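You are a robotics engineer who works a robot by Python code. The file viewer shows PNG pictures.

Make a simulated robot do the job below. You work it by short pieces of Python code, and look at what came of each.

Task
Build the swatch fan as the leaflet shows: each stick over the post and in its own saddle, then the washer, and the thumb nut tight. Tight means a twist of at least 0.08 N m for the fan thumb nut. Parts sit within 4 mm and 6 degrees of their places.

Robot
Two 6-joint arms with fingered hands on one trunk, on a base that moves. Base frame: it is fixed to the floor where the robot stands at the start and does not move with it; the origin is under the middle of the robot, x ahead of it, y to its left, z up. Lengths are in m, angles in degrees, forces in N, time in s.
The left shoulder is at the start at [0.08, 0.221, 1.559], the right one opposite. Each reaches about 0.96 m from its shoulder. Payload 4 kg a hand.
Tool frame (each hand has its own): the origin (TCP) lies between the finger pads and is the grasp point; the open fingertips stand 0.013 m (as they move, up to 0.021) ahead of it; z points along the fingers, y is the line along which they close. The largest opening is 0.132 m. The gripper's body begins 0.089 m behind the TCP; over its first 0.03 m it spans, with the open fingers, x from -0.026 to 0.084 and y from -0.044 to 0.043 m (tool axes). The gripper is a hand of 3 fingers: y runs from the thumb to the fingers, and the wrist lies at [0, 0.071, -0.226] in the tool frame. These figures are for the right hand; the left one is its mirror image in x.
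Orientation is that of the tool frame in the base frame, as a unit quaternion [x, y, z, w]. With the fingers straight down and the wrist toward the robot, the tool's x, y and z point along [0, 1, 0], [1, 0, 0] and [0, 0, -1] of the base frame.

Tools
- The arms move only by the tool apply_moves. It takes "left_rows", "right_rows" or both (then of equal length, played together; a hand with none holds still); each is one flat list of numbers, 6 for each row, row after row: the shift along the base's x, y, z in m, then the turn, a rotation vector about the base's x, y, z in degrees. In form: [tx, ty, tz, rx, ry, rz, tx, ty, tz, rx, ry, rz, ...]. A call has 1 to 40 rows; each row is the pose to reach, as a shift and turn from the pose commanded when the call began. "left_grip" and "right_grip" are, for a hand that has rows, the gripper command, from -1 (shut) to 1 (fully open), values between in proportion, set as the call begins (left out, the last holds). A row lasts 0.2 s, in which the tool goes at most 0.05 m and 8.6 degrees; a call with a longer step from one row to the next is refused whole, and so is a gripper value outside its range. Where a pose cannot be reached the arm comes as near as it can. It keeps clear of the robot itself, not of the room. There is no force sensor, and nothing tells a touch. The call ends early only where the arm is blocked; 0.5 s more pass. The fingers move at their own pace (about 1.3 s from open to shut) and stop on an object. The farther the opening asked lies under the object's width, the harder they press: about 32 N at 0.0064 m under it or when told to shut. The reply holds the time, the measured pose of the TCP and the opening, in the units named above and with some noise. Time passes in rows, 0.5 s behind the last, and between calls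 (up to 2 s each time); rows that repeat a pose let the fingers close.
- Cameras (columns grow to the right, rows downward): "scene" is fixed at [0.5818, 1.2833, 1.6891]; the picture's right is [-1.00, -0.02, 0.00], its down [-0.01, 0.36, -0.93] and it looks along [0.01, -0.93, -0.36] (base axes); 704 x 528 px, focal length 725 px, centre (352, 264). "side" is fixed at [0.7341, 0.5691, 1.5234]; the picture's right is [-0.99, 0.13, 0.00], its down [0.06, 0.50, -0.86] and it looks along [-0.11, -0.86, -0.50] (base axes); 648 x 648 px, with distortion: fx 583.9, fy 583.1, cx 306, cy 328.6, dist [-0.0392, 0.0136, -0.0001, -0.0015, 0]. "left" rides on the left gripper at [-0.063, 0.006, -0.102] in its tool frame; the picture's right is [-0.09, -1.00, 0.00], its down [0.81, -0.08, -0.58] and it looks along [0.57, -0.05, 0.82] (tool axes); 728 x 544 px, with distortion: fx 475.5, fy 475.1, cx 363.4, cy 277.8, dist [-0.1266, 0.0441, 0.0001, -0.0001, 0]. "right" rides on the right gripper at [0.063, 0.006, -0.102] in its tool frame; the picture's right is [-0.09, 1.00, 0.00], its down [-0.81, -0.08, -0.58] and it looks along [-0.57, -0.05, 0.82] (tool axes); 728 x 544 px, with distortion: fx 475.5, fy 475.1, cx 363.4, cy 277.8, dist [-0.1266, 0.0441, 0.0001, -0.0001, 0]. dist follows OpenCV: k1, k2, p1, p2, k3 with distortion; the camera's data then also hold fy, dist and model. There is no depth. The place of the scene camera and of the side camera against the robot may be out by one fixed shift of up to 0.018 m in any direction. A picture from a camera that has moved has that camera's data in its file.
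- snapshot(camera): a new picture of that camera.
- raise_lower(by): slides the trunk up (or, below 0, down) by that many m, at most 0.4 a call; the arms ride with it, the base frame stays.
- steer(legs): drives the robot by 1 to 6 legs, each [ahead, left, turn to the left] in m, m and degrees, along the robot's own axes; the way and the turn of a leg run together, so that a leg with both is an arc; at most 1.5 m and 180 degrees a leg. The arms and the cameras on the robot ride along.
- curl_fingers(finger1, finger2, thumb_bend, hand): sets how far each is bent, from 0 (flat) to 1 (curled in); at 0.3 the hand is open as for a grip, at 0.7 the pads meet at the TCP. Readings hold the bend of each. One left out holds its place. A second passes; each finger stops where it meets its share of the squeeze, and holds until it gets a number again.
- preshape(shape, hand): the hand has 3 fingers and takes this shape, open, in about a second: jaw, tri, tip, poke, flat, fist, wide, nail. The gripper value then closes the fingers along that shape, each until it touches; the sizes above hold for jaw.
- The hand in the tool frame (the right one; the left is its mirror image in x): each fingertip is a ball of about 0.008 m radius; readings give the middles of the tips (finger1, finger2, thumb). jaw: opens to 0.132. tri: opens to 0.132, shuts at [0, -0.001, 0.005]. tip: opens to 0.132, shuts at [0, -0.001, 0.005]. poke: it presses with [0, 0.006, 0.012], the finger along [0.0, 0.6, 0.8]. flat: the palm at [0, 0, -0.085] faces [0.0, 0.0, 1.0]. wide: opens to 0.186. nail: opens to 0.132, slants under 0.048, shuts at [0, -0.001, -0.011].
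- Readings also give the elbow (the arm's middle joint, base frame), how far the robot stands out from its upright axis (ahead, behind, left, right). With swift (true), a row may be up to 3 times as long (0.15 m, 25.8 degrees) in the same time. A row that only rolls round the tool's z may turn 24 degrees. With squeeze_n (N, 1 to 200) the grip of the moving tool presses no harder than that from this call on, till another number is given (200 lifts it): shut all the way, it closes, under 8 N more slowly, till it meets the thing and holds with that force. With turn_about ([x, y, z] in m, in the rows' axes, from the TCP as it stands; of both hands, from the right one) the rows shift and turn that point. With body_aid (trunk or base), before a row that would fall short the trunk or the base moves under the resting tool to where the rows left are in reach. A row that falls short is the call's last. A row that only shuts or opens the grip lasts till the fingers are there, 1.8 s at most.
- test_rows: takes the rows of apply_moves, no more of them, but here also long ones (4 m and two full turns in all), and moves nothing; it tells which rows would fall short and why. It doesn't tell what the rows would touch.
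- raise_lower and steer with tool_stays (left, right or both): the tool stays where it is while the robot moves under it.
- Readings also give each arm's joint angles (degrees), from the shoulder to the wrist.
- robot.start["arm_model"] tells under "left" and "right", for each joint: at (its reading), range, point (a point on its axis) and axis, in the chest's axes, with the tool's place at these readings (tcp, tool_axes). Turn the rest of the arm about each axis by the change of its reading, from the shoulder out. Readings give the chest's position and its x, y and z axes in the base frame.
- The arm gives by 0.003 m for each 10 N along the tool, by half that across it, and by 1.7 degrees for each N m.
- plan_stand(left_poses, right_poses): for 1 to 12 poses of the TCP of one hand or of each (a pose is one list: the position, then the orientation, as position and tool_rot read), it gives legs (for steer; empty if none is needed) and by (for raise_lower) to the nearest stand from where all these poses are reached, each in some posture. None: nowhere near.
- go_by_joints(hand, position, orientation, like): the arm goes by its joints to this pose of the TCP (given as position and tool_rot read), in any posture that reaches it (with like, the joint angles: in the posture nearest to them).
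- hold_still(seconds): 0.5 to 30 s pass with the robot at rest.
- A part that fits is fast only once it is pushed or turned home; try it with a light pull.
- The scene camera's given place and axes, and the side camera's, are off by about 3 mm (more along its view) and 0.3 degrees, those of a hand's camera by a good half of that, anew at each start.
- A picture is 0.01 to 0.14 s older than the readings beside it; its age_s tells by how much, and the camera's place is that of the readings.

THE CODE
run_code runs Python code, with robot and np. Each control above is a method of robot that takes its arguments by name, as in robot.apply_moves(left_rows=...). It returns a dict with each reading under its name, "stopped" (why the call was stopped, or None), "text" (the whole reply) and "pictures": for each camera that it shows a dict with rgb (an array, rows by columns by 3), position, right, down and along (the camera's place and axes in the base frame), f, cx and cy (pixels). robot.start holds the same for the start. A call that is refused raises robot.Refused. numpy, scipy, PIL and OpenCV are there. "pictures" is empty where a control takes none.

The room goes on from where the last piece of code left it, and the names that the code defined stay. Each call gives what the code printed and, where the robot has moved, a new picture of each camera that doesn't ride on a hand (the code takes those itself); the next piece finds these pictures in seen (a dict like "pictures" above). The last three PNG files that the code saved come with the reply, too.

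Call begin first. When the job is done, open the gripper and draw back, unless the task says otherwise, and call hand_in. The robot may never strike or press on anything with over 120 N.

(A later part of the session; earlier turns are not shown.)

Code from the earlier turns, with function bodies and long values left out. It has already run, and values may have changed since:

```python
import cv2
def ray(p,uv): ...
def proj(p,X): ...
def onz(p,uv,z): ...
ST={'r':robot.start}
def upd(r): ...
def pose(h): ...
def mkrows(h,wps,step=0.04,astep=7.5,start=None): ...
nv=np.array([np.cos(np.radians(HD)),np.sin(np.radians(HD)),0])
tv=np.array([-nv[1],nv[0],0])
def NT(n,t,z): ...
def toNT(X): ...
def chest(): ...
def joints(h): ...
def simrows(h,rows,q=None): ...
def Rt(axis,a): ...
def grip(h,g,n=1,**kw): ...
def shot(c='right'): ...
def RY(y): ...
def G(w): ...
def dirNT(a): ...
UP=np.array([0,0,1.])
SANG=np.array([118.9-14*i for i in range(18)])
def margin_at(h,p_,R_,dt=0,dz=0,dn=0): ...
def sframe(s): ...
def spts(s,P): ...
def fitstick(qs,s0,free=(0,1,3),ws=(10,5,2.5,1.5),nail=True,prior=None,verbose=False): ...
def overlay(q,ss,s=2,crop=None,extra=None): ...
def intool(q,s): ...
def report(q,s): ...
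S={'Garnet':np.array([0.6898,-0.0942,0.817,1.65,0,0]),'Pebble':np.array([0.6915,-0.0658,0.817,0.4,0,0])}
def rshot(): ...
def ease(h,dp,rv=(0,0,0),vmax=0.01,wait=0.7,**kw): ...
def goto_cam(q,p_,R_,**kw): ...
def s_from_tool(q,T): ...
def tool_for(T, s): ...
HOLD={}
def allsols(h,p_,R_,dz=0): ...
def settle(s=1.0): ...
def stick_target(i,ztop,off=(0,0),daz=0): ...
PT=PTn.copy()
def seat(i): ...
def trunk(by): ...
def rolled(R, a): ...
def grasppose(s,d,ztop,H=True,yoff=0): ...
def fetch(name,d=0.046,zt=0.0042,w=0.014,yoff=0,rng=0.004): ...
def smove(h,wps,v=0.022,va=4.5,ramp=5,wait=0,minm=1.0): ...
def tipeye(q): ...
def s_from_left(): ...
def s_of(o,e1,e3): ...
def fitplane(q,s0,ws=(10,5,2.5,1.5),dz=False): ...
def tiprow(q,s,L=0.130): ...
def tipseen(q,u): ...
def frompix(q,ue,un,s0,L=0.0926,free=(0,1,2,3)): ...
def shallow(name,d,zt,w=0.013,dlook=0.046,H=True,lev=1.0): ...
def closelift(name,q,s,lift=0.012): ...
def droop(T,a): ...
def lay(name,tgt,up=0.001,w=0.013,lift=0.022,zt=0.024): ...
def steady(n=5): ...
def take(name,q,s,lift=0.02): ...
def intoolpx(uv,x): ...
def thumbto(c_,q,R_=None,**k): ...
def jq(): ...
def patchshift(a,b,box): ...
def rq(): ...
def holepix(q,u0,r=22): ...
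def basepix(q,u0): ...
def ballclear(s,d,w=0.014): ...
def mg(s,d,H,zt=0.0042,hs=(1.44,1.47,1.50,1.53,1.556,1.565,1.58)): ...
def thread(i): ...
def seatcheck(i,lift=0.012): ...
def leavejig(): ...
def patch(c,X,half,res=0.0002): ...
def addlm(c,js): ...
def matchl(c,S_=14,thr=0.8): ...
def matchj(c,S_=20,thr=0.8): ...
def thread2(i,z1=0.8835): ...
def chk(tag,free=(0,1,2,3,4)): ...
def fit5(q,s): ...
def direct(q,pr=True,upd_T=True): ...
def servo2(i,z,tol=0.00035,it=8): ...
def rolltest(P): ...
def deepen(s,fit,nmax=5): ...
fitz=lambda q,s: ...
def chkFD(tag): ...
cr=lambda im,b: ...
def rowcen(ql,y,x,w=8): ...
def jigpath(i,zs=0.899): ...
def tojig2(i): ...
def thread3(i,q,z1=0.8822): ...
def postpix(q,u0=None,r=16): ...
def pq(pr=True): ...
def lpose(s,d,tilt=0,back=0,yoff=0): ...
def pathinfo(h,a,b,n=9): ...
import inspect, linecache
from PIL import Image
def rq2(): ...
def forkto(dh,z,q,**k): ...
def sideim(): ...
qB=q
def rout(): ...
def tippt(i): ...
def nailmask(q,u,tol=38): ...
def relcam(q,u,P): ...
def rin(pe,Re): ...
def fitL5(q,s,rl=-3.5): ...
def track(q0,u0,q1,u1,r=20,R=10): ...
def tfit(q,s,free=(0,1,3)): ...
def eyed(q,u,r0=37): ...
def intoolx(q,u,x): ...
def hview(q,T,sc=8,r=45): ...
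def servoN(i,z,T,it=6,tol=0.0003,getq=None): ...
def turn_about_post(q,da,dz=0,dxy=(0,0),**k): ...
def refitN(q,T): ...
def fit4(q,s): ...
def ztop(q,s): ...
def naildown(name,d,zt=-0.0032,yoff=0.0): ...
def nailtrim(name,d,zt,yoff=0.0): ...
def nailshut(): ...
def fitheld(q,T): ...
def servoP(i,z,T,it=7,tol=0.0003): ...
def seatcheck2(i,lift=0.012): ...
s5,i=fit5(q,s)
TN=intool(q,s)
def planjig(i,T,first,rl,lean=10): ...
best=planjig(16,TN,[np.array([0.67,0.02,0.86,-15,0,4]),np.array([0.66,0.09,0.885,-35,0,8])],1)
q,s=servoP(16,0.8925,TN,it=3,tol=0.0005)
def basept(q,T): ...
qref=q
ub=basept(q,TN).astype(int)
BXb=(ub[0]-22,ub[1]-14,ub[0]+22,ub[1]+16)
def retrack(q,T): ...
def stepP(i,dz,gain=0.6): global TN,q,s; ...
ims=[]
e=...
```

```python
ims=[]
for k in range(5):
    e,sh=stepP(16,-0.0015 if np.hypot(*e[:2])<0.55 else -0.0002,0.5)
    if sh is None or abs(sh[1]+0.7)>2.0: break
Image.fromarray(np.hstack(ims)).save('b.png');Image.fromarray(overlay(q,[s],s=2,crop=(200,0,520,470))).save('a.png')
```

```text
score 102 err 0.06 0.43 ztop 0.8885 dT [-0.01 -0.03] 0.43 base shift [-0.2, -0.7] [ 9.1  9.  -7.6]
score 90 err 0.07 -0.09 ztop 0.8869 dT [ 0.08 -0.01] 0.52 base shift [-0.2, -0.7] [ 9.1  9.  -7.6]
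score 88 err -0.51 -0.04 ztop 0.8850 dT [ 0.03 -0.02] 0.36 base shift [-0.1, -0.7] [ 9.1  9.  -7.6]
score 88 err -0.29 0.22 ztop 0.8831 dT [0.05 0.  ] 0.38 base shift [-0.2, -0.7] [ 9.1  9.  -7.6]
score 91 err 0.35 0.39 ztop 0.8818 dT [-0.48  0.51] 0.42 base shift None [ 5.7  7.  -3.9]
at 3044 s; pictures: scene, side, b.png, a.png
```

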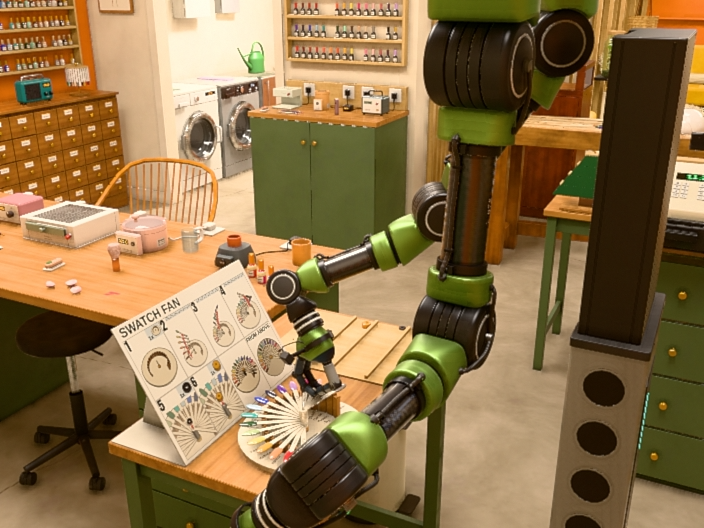

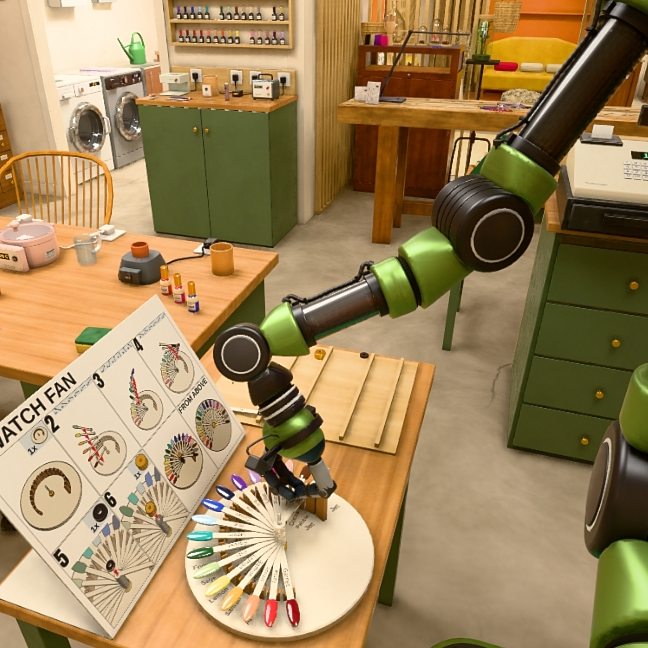

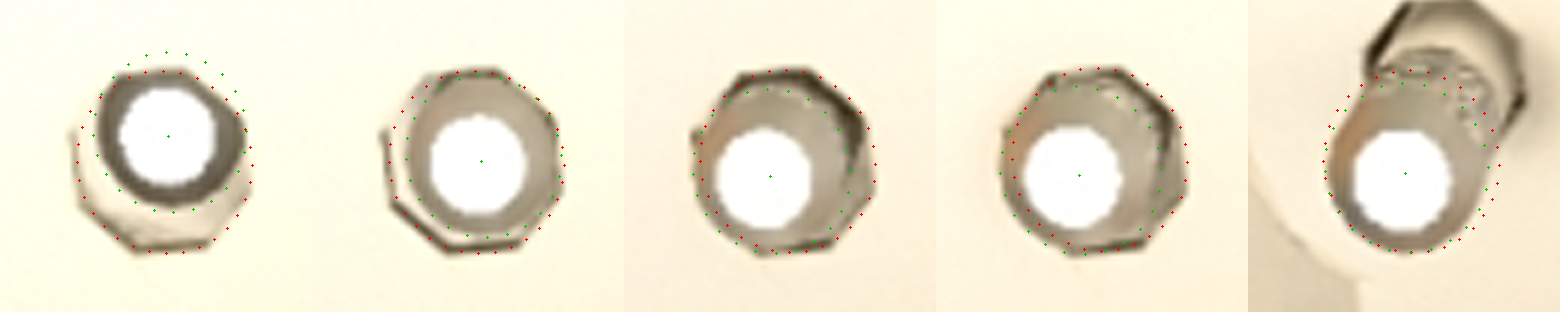

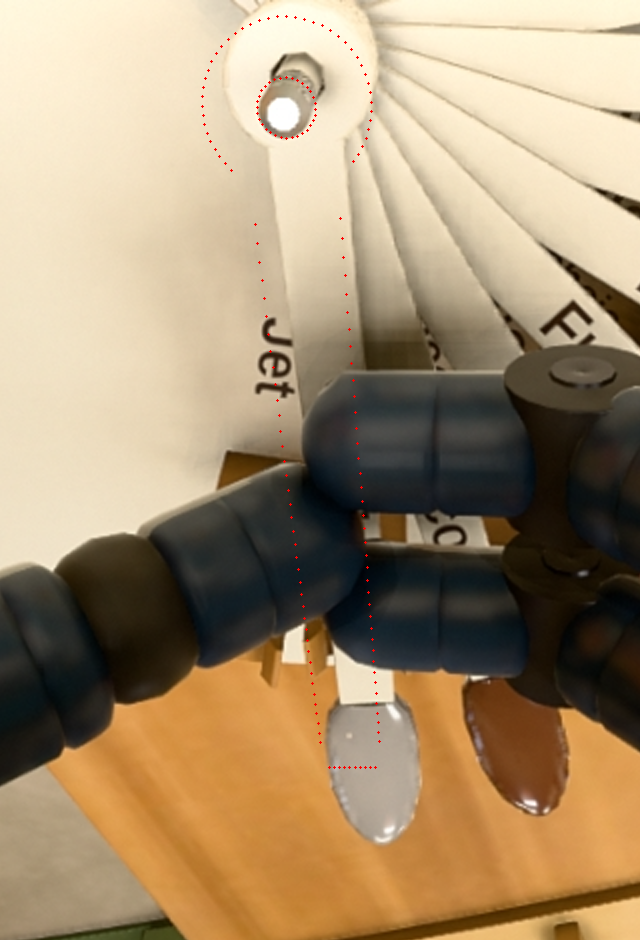

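```python
ease('right',UP*0.010+dirNT(SANG[16]+180)*0.006,wait=0);q=seatcheck2(16,0.004)
```

```text
post pix [348.1  73.3] score 89 off [-1.58  0.16  0.  ]
15 [  0.6255   0.3096   0.8678 -91.1679  -1.0878   0.    ] [  0.6256   0.3096   0.8647 -91.1   ] {'n': [25, 27, 54, 10], 'med': [0.06, 0.36, -0.06, 0.0], 'mad': 0.25}
16 [   0.6253    0.3095    0.867  -104.5471    0.9417    0.    ] [   0.6256    0.3096    0.8671 -105.1   ] {'n': [29, 27, 72, 10], 'med': [-0.01, 0.3, 0.02, 0.0], 'mad': 0.36}
at 3048 s; pictures: scene, side, a.png, b.png
```

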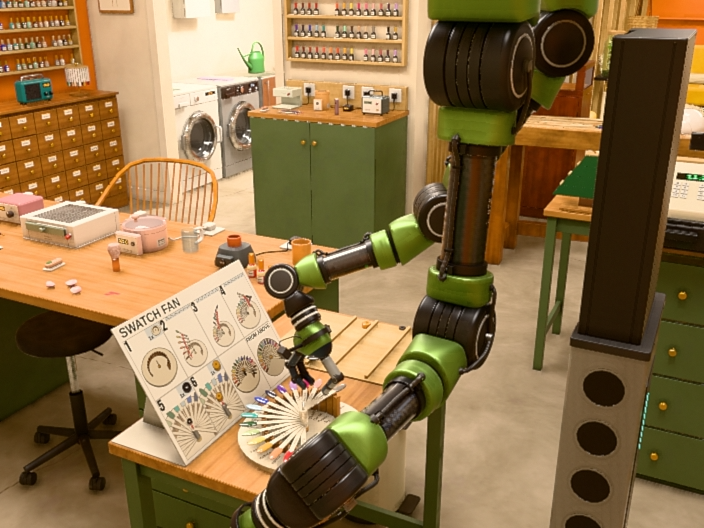

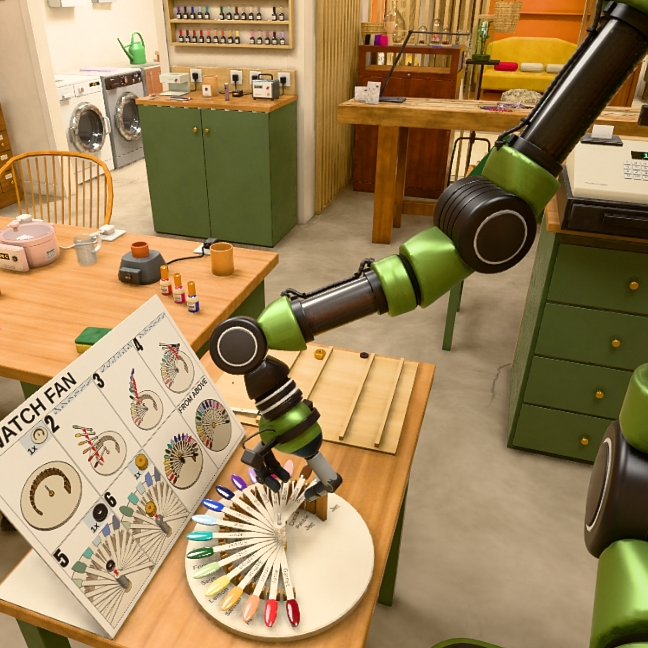

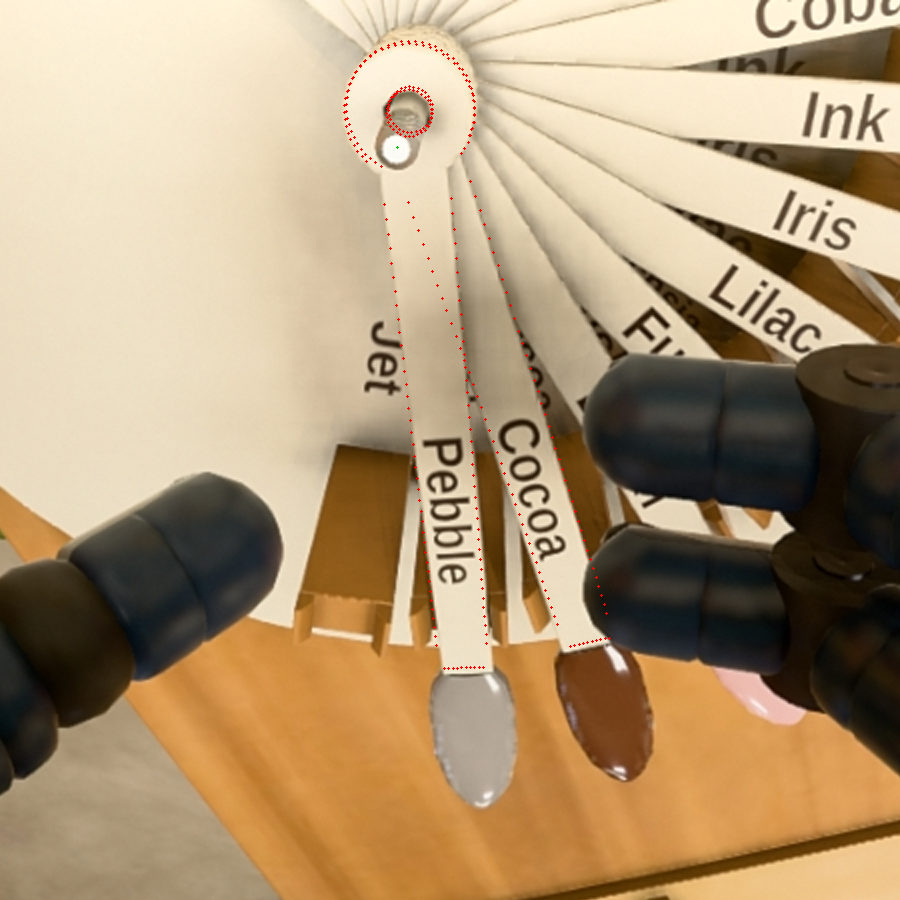

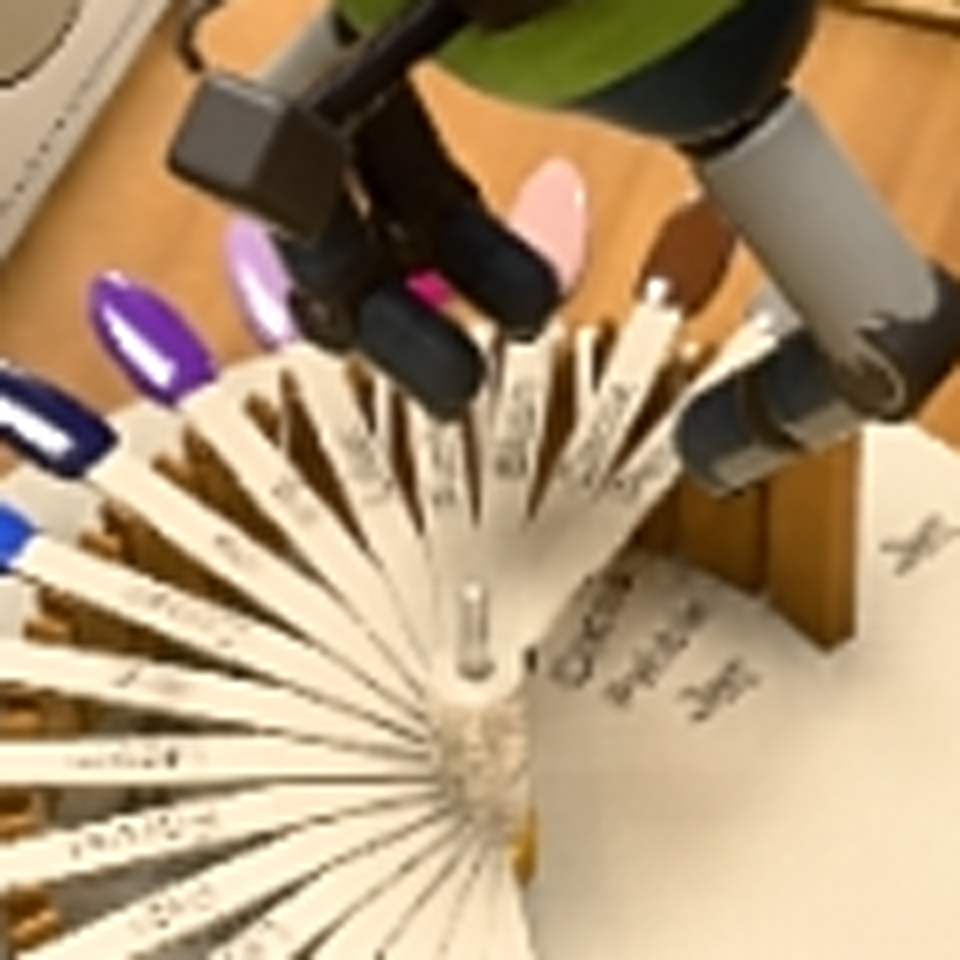

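```python
print('leaflet corner',toNT(onz(qB,np.array([[911/1.8,770/1.8]]),0.805)[0]),'board edge',toNT(onz(qB,np.array([[880/1.8,800/1.8]]),0.806)[0]))
hs=(1.36,1.38,1.40,1.42,1.44,1.46,1.48,1.50)
for H_ in(True,False):
    for d in(0.04,0.055):
        print(H_,d,[mg(S['Jet'],d,H_,zt,hs) for zt in(-0.004,0.04)])
print(joints('left'),toNT(pose('left')[0]))
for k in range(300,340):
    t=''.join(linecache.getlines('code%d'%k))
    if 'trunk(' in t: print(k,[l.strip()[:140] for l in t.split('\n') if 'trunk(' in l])
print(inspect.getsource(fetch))
```

```text
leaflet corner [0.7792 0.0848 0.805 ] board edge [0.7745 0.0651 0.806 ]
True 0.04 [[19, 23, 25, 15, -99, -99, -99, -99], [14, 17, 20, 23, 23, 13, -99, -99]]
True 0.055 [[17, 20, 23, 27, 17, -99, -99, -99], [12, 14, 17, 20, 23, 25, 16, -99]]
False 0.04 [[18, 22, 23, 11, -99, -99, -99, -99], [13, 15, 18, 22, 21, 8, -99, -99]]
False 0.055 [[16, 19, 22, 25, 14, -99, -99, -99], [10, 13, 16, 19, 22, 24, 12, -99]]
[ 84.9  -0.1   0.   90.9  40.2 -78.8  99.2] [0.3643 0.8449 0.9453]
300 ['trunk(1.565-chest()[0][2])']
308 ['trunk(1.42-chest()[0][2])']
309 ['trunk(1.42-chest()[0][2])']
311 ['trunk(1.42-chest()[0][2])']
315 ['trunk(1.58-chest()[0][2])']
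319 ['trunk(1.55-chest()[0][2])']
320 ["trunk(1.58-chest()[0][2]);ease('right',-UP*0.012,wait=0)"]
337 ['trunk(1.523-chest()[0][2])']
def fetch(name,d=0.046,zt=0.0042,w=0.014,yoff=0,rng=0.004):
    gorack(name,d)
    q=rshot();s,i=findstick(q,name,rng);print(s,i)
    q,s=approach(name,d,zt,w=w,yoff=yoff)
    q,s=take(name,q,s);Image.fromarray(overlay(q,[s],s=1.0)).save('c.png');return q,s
at 3048 s; pictures: none, as the robot has not moved
```

```python
p0,R0=pose('right')
wps=[(NT(0.66,0.20,0.90),rolled(RY(0),8)),(NT(0.70,0.08,0.885),rolled(RY(50),8)),(NT(0.72,-0.06,0.87),RY(90))]
print(simrows('right',mkrows('right',wps,0.02,4,start=(p0,R0)))[0])
smove('right',wps,v=0.03,va=6,wait=0.2)
grip('right',G(0.03),n=1,squeeze_n=20);upd(robot.preshape(shape='jaw',hand='right'))
trunk(1.425-chest()[0][2])
print([round(float(margin_at('right',NT(0.80,t_,z_),RY(91.6))[0])) for t_,z_ in((-0.025,0.82),(-0.06,0.82),(-0.025,0.86))])
smove('right',[(NT(0.795,-0.025,0.862),RY(91.6))],wait=0.8)
q=rshot();s,i=fitstick(q,S['Jet'],free=(0,1,3),ws=(12,6,3,1.5));print(s,i,joints('right'))
Image.fromarray(overlay(q,[S['Jet'],s],s=1.7)).save('a.png')
```

```text
5.099762040017637
chest [0.1762 0.221  1.4263] [ 0.7205 -0.0624  0.8709] [ -1.3  12.9   0.   88.1 -40.5 -99.1 -95.8]
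[27, 29, 21]
[  0.8703   0.0337   0.81   180.309    5.6201   0.    ] {'n': [32, 32, 78, 0], 'med': [0.13, -0.11, -0.14, None], 'mad': 0.14} [ -5.2  25.1   0.   68.7 -40.2 -94.9 -90.1]
at 3062 s; pictures: scene, side, a.png
```

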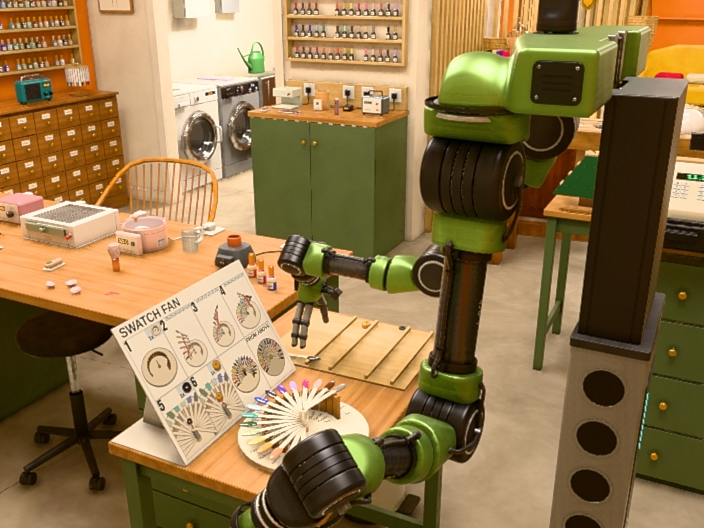

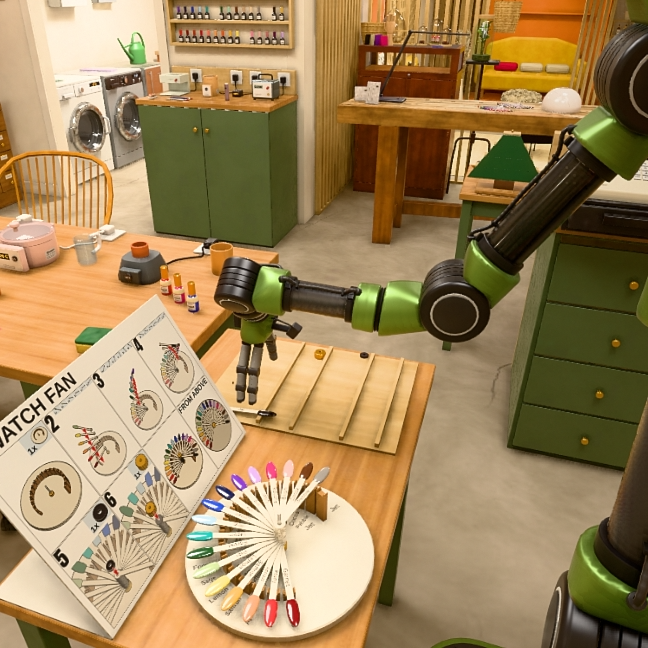

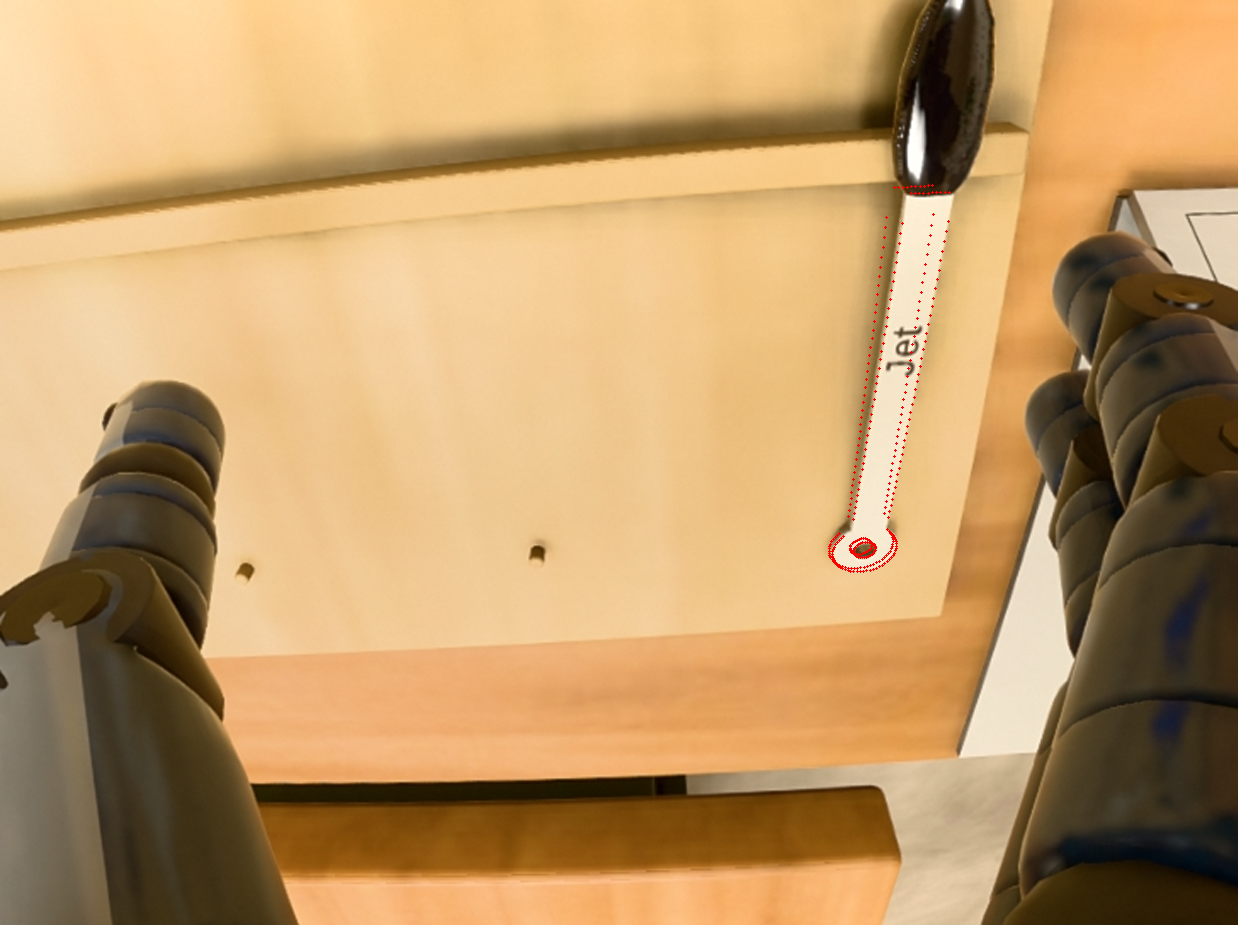

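```python
for u in((537,549),(245,567)): print(toNT(onz(q,np.array([u])/1.7-0.2,0.806)[0]))
for u in((537,558),(243,576)): print(toNT(onz(q,np.array([u])/1.7-0.2,0.810)[0]))
print('leaflet',[toNT(onz(q,np.array([u])/1.7-0.2,0.804)[0]).round(4) for u in((1118,195),(960,755))],'board edge',[toNT(onz(q,np.array([u])/1.7-0.2,0.806)[0]).round(4) for u in((1023,176),(941,614))])
Image.fromarray(np.hstack([cv2.resize(q['rgb'][295:350,480:535],None,fx=12,fy=12,interpolation=cv2.INTER_CUBIC),cv2.resize(q['rgb'][297:352,288:343],None,fx=12,fy=12,interpolation=cv2.INTER_CUBIC)])).save('a.png')
```

```text
[ 0.8684 -0.0492  0.806 ]
[ 0.8707 -0.1285  0.806 ]
[ 0.868  -0.0488  0.81  ]
[ 0.8704 -0.1274  0.81  ]
leaflet [array([0.784 , 0.0786, 0.804 ]), array([0.9699, 0.0808, 0.804 ])] board edge [array([0.7792, 0.0565, 0.806 ]), array([0.8992, 0.0601, 0.806 ])]
at 3062 s; pictures: a.png
```

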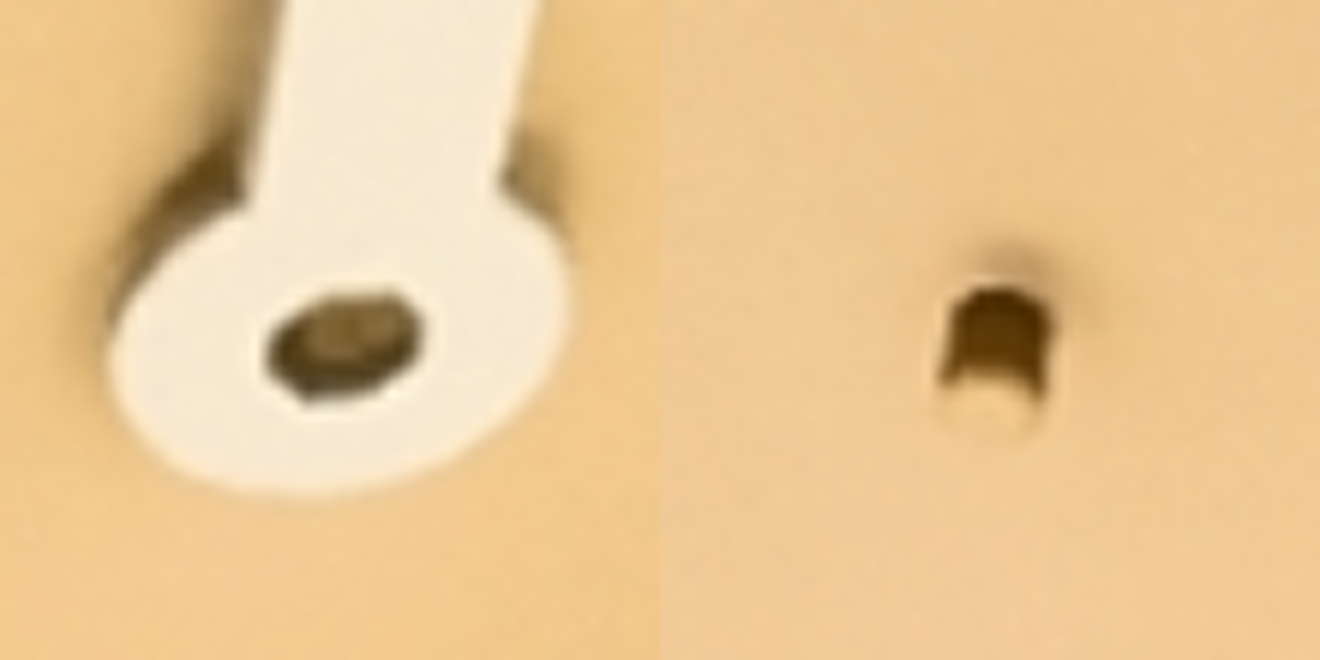

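```python
S['Jet']=s.copy();t=s.copy();t[3]=208;t[4]=4.8
print([mg(t,0.046,True,zt,(1.38,1.40,1.426,1.44)) for zt in(-0.004,0.04)])
T_=np.array(ST['r']['right_fingertips']);FM=T_[:2].mean(0);print(T_*1000)
RF=RY(90.5);c_=NT(0.809,0.0337+0.0175,0.85)
goto_cam(q,c_-RF.apply(FM),RF,vmax=0.012);q=rshot();c_[2]=0.825;goto_cam(q,c_-RF.apply(FM),RF,vmax=0.012)
q=rshot();s,i=fitstick(q,s,free=(0,1,3),ws=(12,6,3,1.5));print(s,i);fm=toNT(q['tp']+q['TR']@FM);print(fm)
Image.fromarray(overlay(q,[s],s=1.7)).save('a.png')
```

```text
[[10, -99, -99, -99], [6, 10, -99, -99]]
[[ 11.8  74.3   5.8]
 [-12.4  73.9   5.2]
 [  0.  -75.4   4.5]]
[  0.8693   0.0334   0.81   180.3276   5.6201   0.    ] {'n': [32, 32, 78, 0], 'med': [0.11, -0.12, 0.07, None], 'mad': 0.12}
[0.8096 0.0527 0.8264]
at 3067 s; pictures: scene, side, a.png
```

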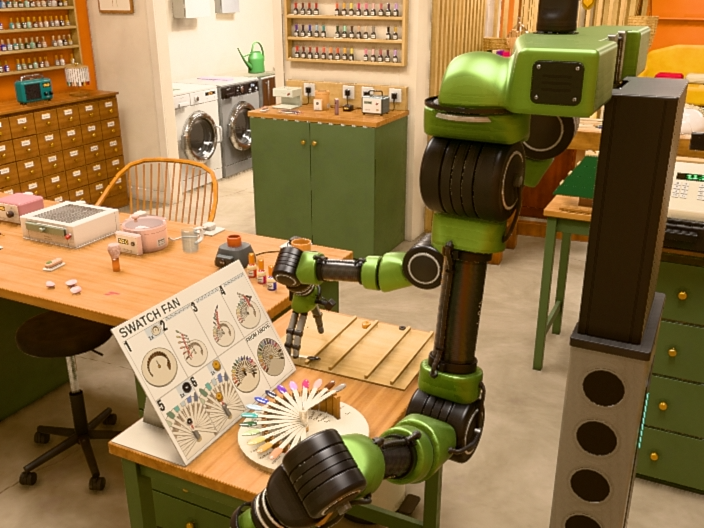

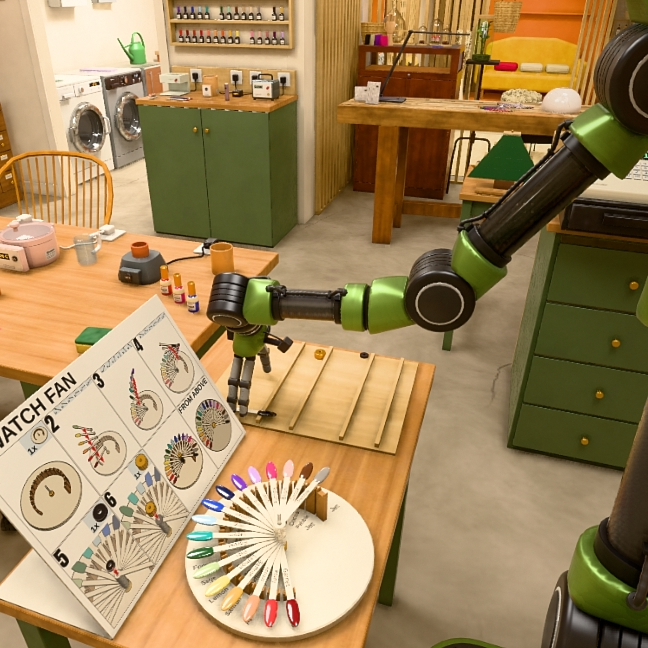

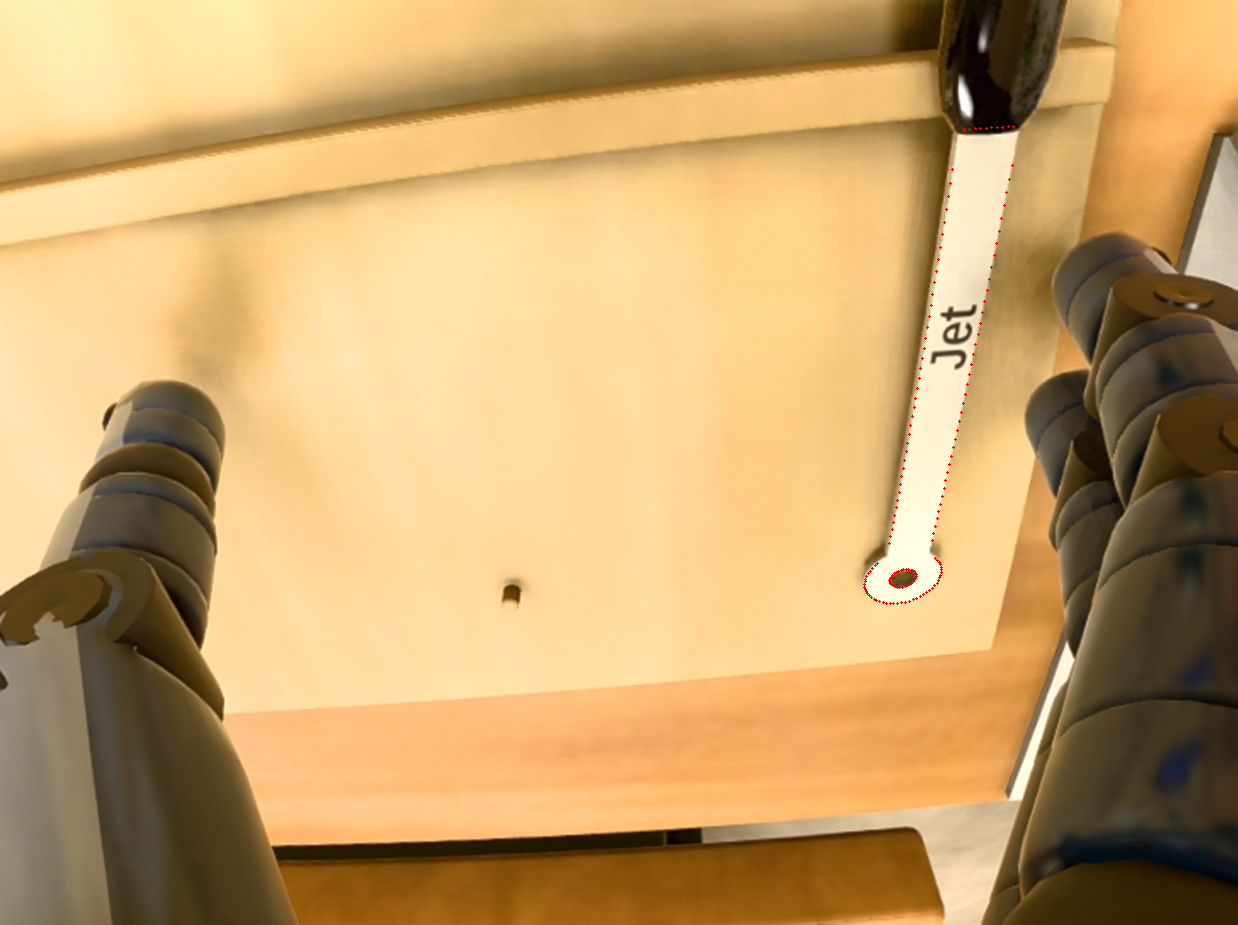

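```python
qs=shot('side');qs['position']=qs['position']+np.array([-0.0016,0.0067,-0.0059])
def ont(q,u,t_):
    d=ray(q,np.array([u],float))[0];k=(t_-q['position']@tv)/(d@tv);return toNT(q['position']+d*k)
A_=ont(qs,(245,433),0.08);B_=ont(qs,(158,294),0.08);print(A_,B_,np.degrees(np.arctan2(B_[2]-A_[2],B_[0]-A_[0])))
th=np.arctan2(B_[2]-A_[2],B_[0]-A_[0])
def leafd(P):
    x=toNT(P);u=np.array([x[0]-0.782,x[2]-0.805]);al=np.clip(u@[np.cos(th),np.sin(th)],0,0.3);dn=np.linalg.norm(u-al*np.array([np.cos(th),np.sin(th)]));return np.hypot(dn,max(0,0.078-x[1]))
HM=[(np.array(a)+(np.array(b)-a)*k,r) for a,b,r in(([0,-0.014,-0.012],[0,-0.054,-0.042],0.013),([0,-0.054,-0.042],[0,-0.03,-0.1],0.015),([0.063,0.006,-0.102],[0.02,0.006,-0.13],0.024),([0,0,-0.11],[0,0.07,-0.226],0.05)) for k in np.linspace(0,1,8)]
for az_ in(192,196,200,204):
  for d in(0.046,0.052):
    t=S['Jet'].copy();t[3]=az_;t[4]=5.2
    cl=min(leafd(p_+R_.apply(x))-r for zt in(-0.004,0.01,0.03) for p_,R_ in[grasppose(t,d,zt)] for x,r in HM)
    print(az_,d,'clear %.1f'%(cl*1000),[mg(t,d,True,zt,(1.36,1.38,1.40,1.42)) for zt in(-0.004,0.03)])
print(np.round(allsols('right',*grasppose(t,0.052,0.03))))
```

```text
[0.7831 0.08   0.8048] [0.929  0.08   1.0705] 61.21469862989046
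192 0.046 clear -12.0 [[14, 18, 20, 3], [10, 13, 16, 20]]
192 0.052 clear -12.3 [[13, 17, 21, 14], [9, 12, 15, 18]]
196 0.046 clear -11.2 [[13, 17, 15, -99], [8, 11, 15, 19]]
196 0.052 clear -9.2 [[12, 15, 20, 6], [7, 10, 13, 17]]
200 0.046 clear -7.1 [[12, 16, 8, -99], [6, 10, 14, 15]]
200 0.052 clear -4.8 [[10, 14, 16, -99], [5, 8, 12, 16]]
204 0.046 clear -2.7 [[11, 16, -99, -99], [5, 9, 13, 8]]
204 0.052 clear 0.0 [[9, 13, 9, -99], [4, 7, 11, 16]]
[[   4.   49.    0.   23.   33.  -97.   61.]
 [   4.   49.    0.   23. -147.   96. -119.]]
at 3067 s; pictures: none, as the robot has not moved
```

```python
HM2=HM+[(np.array(a)+(np.array(b)-a)*k+[x,0,0],r) for x in(-0.013,0.013) for a,b,r in(([0,0.014,-0.011],[0,0.034,-0.012],0.012),([0,0.034,-0.012],[0,0.058,-0.033],0.015),([0,0.058,-0.033],[0,0.035,-0.1],0.016)) for k in np.linspace(0,1,6)]
for az_ in(204,210,215,222,232):
  for d in(0.046,0.054):
    t=S['Jet'].copy();t[3]=az_;t[4]=4.6 if az_<220 else 0.3
    cl=min(leafd(p_+R_.apply(x))-r for zt in(-0.004,0.01,0.03) for p_,R_ in[grasppose(t,d,zt,False)] for x,r in HM2)
    print(az_,d,'clear %.1f'%(cl*1000),[mg(t,d,False,zt,(1.40,1.426,1.45,1.47)) for zt in(-0.004,0.03)])
```

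```text
204 0.046 clear -13.3 [[35, 33, 24, 11], [31, 34, 35, 28]]
204 0.054 clear -9.1 [[35, 37, 29, 19], [30, 34, 37, 32]]
210 0.046 clear -7.4 [[39, 36, 27, 18], [34, 38, 37, 31]]
210 0.054 clear -3.2 [[38, 39, 31, 23], [34, 37, 41, 35]]
215 0.046 clear -2.0 [[42, 38, 30, 21], [37, 41, 39, 33]]
215 0.054 clear 2.6 [[41, 41, 33, 26], [37, 40, 42, 37]]
222 0.046 clear 7.2 [[49, 44, 37, 31], [44, 47, 46, 41]]
222 0.054 clear 12.5 [[48, 46, 40, 33], [43, 47, 48, 44]]
232 0.046 clear 18.6 [[43, 45, 39, 32], [39, 42, 45, 43]]
232 0.054 clear 24.8 [[42, 45, 41, 35], [39, 41, 44, 45]]
at 3067 s; pictures: none, as the robot has not moved
```

```python
sz,i=fitstick(q,s,free=(0,1,2,3),ws=(2,1.5));print(sz,i)
c_=NT(0.809,0.0337+0.0165,0.8165);goto_cam(q,c_-RF.apply(FM),RF,vmax=0.005);q=rshot();print(toNT(q['tp']+q['TR']@FM));ims=[]
ease('right',-tv*0.03,vmax=0.003,wait=0.5);q=rshot();print(toNT(q['tp']+q['TR']@FM));ims.append(q['rgb'][:,250:])
ease('right',-tv*0.018-UP*(toNT(q['tp']+q['TR']@FM)[2]-0.8155),vmax=0.002,wait=0.5);q=rshot();print(toNT(q['tp']+q['TR']@FM));ims.append(q['rgb'][:,250:])
Image.fromarray(cv2.resize(np.hstack(ims),None,fx=1.5,fy=1.5,interpolation=cv2.INTER_CUBIC)).save('a.png')
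Image.fromarray(cv2.resize(shot('side')['rgb'][350:450,190:330],None,fx=7,fy=7,interpolation=cv2.INTER_CUBIC)).save('b.png')
```

```text
[  0.87     0.0337   0.8093 180.3386   5.6201   0.    ] {'n': [32, 32, 78, 0], 'med': [0.08, -0.06, -0.02, None], 'mad': 0.11}
[0.8083 0.0493 0.8171]
[0.8095 0.0198 0.8162]
[0.8089 0.0005 0.8153]
at 3077 s; pictures: scene, side, a.png, b.png
```

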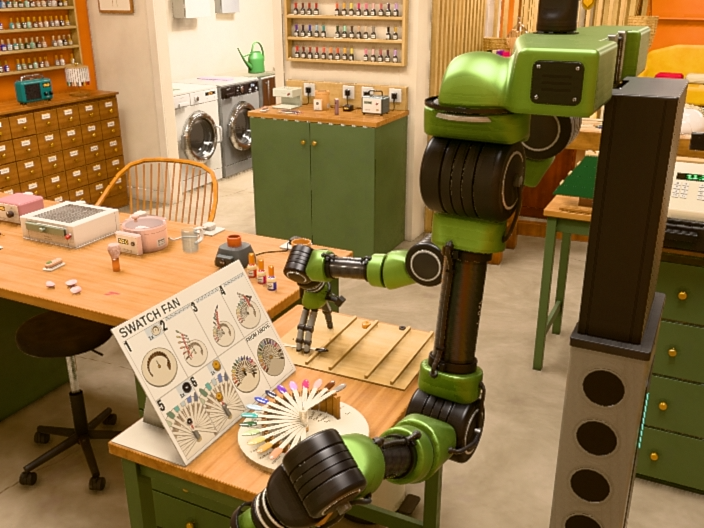

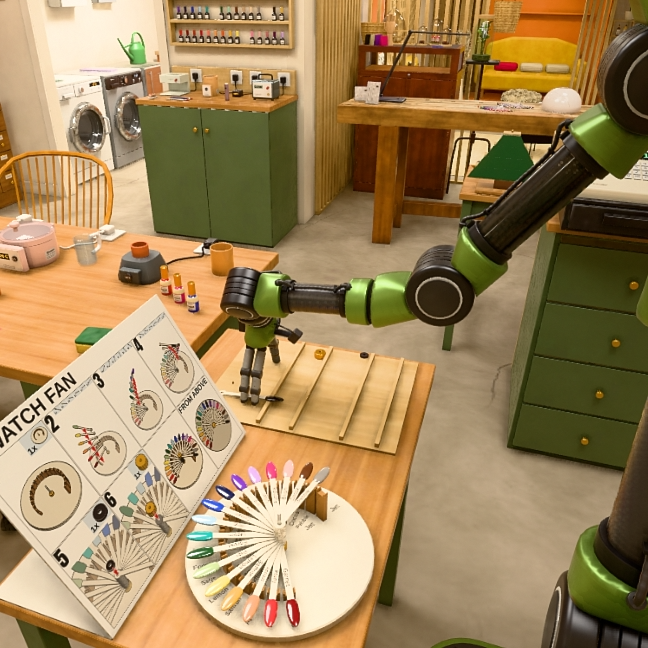

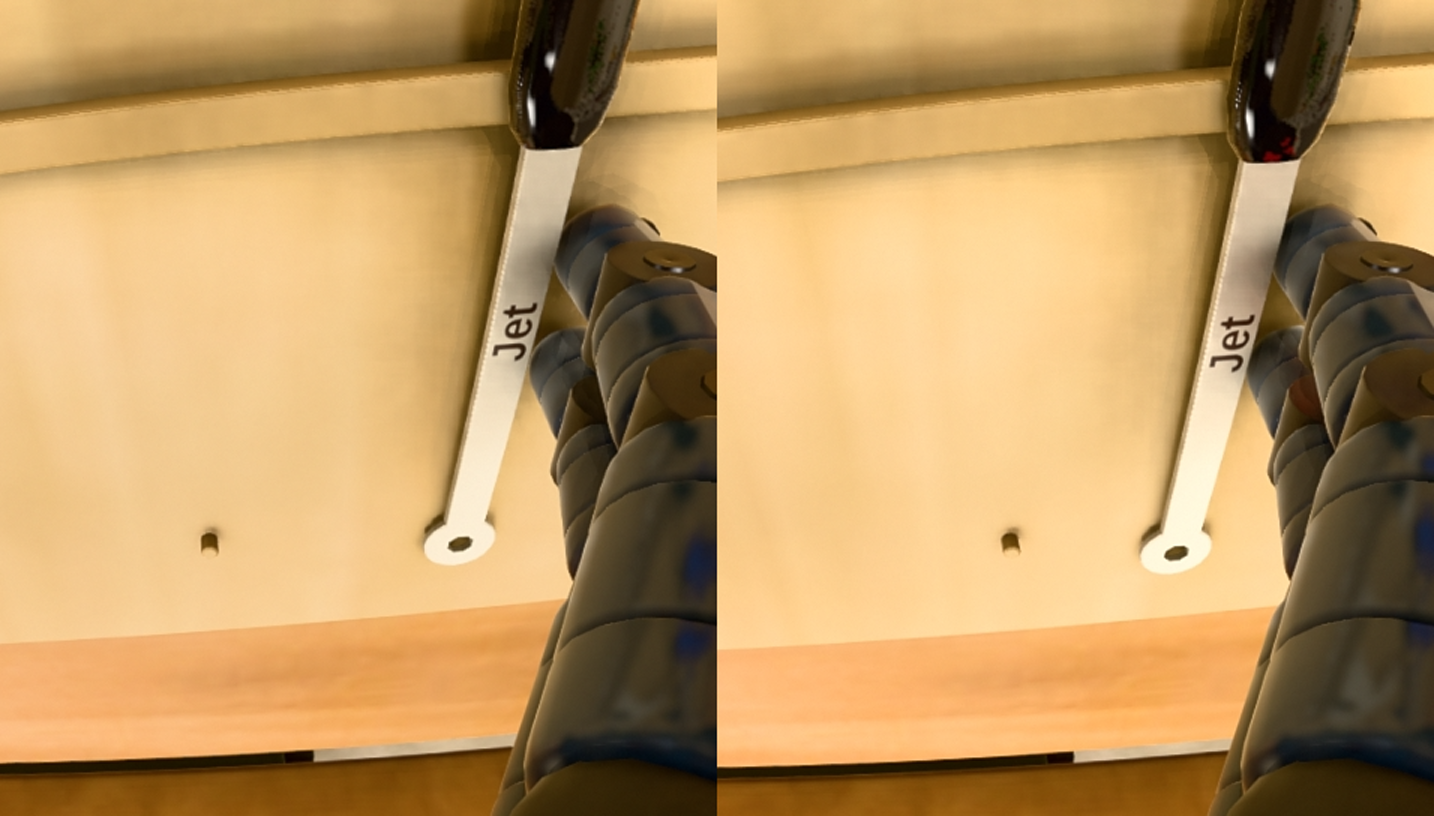

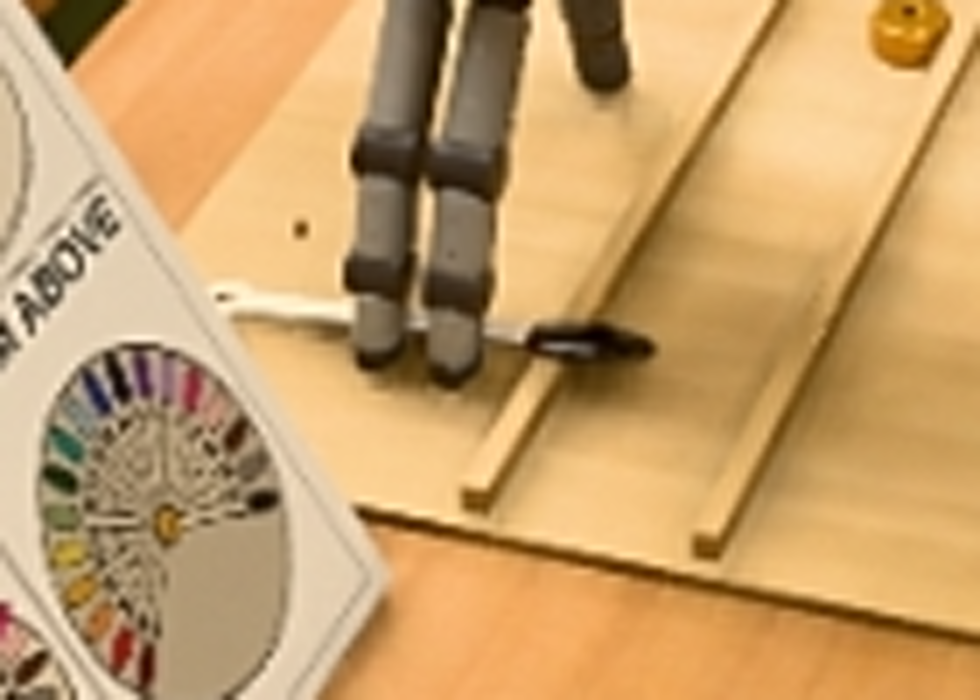

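```python
ease('right',tv*0.004,wait=0);ease('right',UP*0.04,vmax=0.015,wait=0.6);q=rshot()
s0=S['Jet'].copy();s0[1]=-0.012;s0[0]=0.871;s,i=fitstick(q,s0,free=(0,1,3),ws=(14,7,3,1.5));print(s,i);S['Jet']=s.copy()
print([mg(s,d,True,zt,(1.39,1.41,1.426,1.44)) for d in(0.044,) for zt in(-0.004,0.03)])
print('clear',min(leafd(p_+R_.apply(x))-r for zt in(-0.004,0.01,0.03) for p_,R_ in[grasppose(s,0.044,zt)] for x,r in HM2))
smove('right',[(NT(0.76,-0.06,0.865),RY(90))],wait=0)
grip('right',G(0.02),n=5,squeeze_n=20);upd(robot.preshape(shape='nail',hand='right'));grip('right',G(0.010),n=6,squeeze_n=20);settle(0.3)
p0,R0=pose('right');ph,Rh=grasppose(s,0.044,0.03)
for h in(1.426,1.45,1.47):
  print(h,[[round(float(margin_at('right',NT(n_,-0.07,0.85),rolled(RY(y),10),dz=h-chest()[0][2])[0])) for y in(90,60,30,0,-30,-60,-89)] for n_ in(0.74,0.78)])
```

```text
[  0.8732  -0.0119   0.81   181.3938   5.6201   0.    ] {'n': [32, 32, 78, 0], 'med': [0.14, -0.15, -0.16, None], 'mad': 0.16}
[[23, 17, -99, -99], [18, 21, 23, 16]]
clear 0.022535271899324208
1.426 [[21, 7, -4, -9, -8, 1, 13], [24, 11, 0, -5, -3, 5, 16]]
1.45 [[25, 11, 0, -5, -3, 5, 17], [27, 14, 4, 0, 1, 9, 20]]
1.47 [[28, 14, 4, -1, 0, 8, 20], [31, 18, 8, 4, 5, 12, 23]]
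at 3090 s; pictures: scene, side
```

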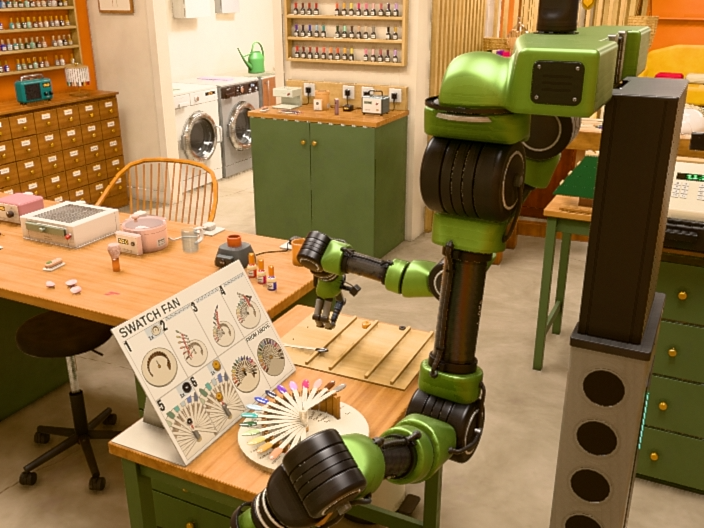

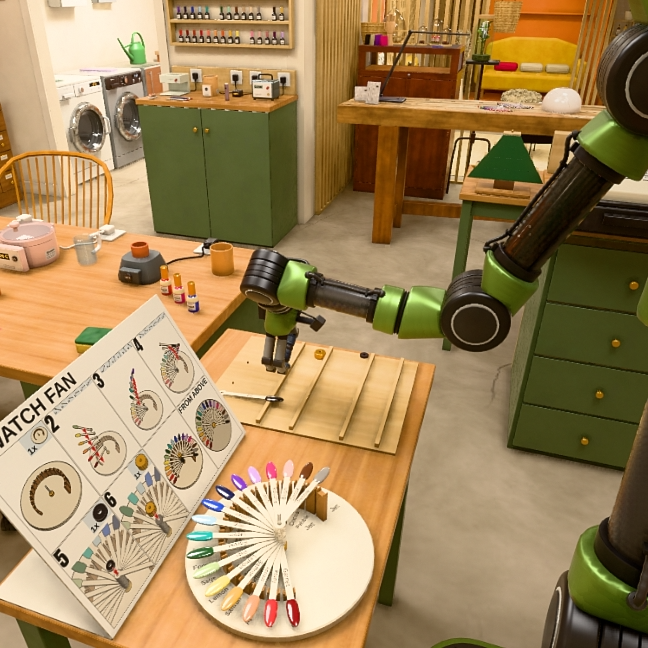

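```python
def leanR(a):
    R=Rt(tv,a);return R if toNT(R.apply(-UP))[0]>0 else Rt(tv,-a)
Lr=leanR(25);pc=NT(0.77,-0.07,0.868)
wps=[(pc,Lr*RY(80)),(pc,Lr*RY(0)),(pc,Lr*RY(-80)),(NT(0.80,-0.04,0.858),leanR(5)*RY(-89))]
print(simrows('right',mkrows('right',wps,0.02,4,start=pose('right')))[0])
smove('right',wps,v=0.03,va=7,wait=0.2,minm=2)
trunk(1.402-chest()[0][2])
smove('right',[(ph,Rh)],wait=0.8);print(joints('right'))
q=rshot();s,i=fitstick(q,S['Jet'],free=(0,1,3),ws=(14,7,3));s5,i=fit5(q,s);print(s,s5,i);report(q,s5)
Image.fromarray(overlay(q,[s5],s=1.6)).save('a.png')
```

```text
-0.15448779878209962
Traceback (most recent call last):
  File "code450", line 6, in <module>
    smove('right',wps,v=0.03,va=7,wait=0.2,minm=2)
    ~~~~~^^^^^^^^^^^^^^^^^^^^^^^^^^^^^^^^^^^^^^^^^
  File "code204", line 4, in smove
    if w<minm: raise RuntimeError('margin %.1f'%w)
               ^^^^^^^^^^^^^^^^^^^^^^^^^^^^^^^^^^^
RuntimeError: margin -0.2
at 3090 s; pictures: none, as the robot has not moved
```

```python
best=None
for a in(25,33):
  for n_,t_ in((0.77,-0.07),(0.80,-0.07),(0.82,-0.06)):
    Lr=leanR(a);pc=NT(n_,t_,0.862)
    wps=[(pc,Lr*RY(80)),(pc,Lr*RY(0)),(pc,Lr*RY(-80)),(NT(0.81,-0.04,0.855),leanR(5)*RY(-89))]
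    m=simrows('right',mkrows('right',wps,0.02,4,start=pose('right')))[0];print(a,n_,round(m,1))
    if best is None or m>best[0]: best=(m,wps)
assert best[0]>3
smove('right',best[1],v=0.03,va=7,wait=0.2,minm=2)
trunk(1.402-chest()[0][2])
smove('right',[(ph,Rh)],wait=0.8);print(joints('right'))
q=rshot();s,i=fitstick(q,S['Jet'],free=(0,1,3),ws=(14,7,3));s5,i=fit5(q,s);print(s,s5,i);report(q,s5)
Image.fromarray(overlay(q,[s5],s=1.6)).save('a.png')
```

```text
25 0.77 0.8
25 0.8 3.2
25 0.82 5.0
33 0.77 7.8
33 0.8 9.7
33 0.82 11.1
chest [0.1774 0.2199 1.4014] [ 0.8094 -0.0397  0.8541] [ 11.3  26.3   0.   69.7  40.4 -98.1  81.3]
[  7.6  39.7   0.   45.3  38.8 -96.3  83.4]
[  0.8712  -0.0106   0.81   181.3254   5.6201   0.    ] [  0.8713  -0.0107   0.8109 181.2709   4.4273   0.    ] {'n': [31, 32, 78, 10], 'med': [-0.06, 0.09, 0.11, -0.01], 'mad': 0.15}
hole in tool mm [42.3  0.2 30. ] mid y,z [ 0.04 30.95] yaw -0.2 pitch -1.35
at 3102 s; pictures: scene, side, a.png
```

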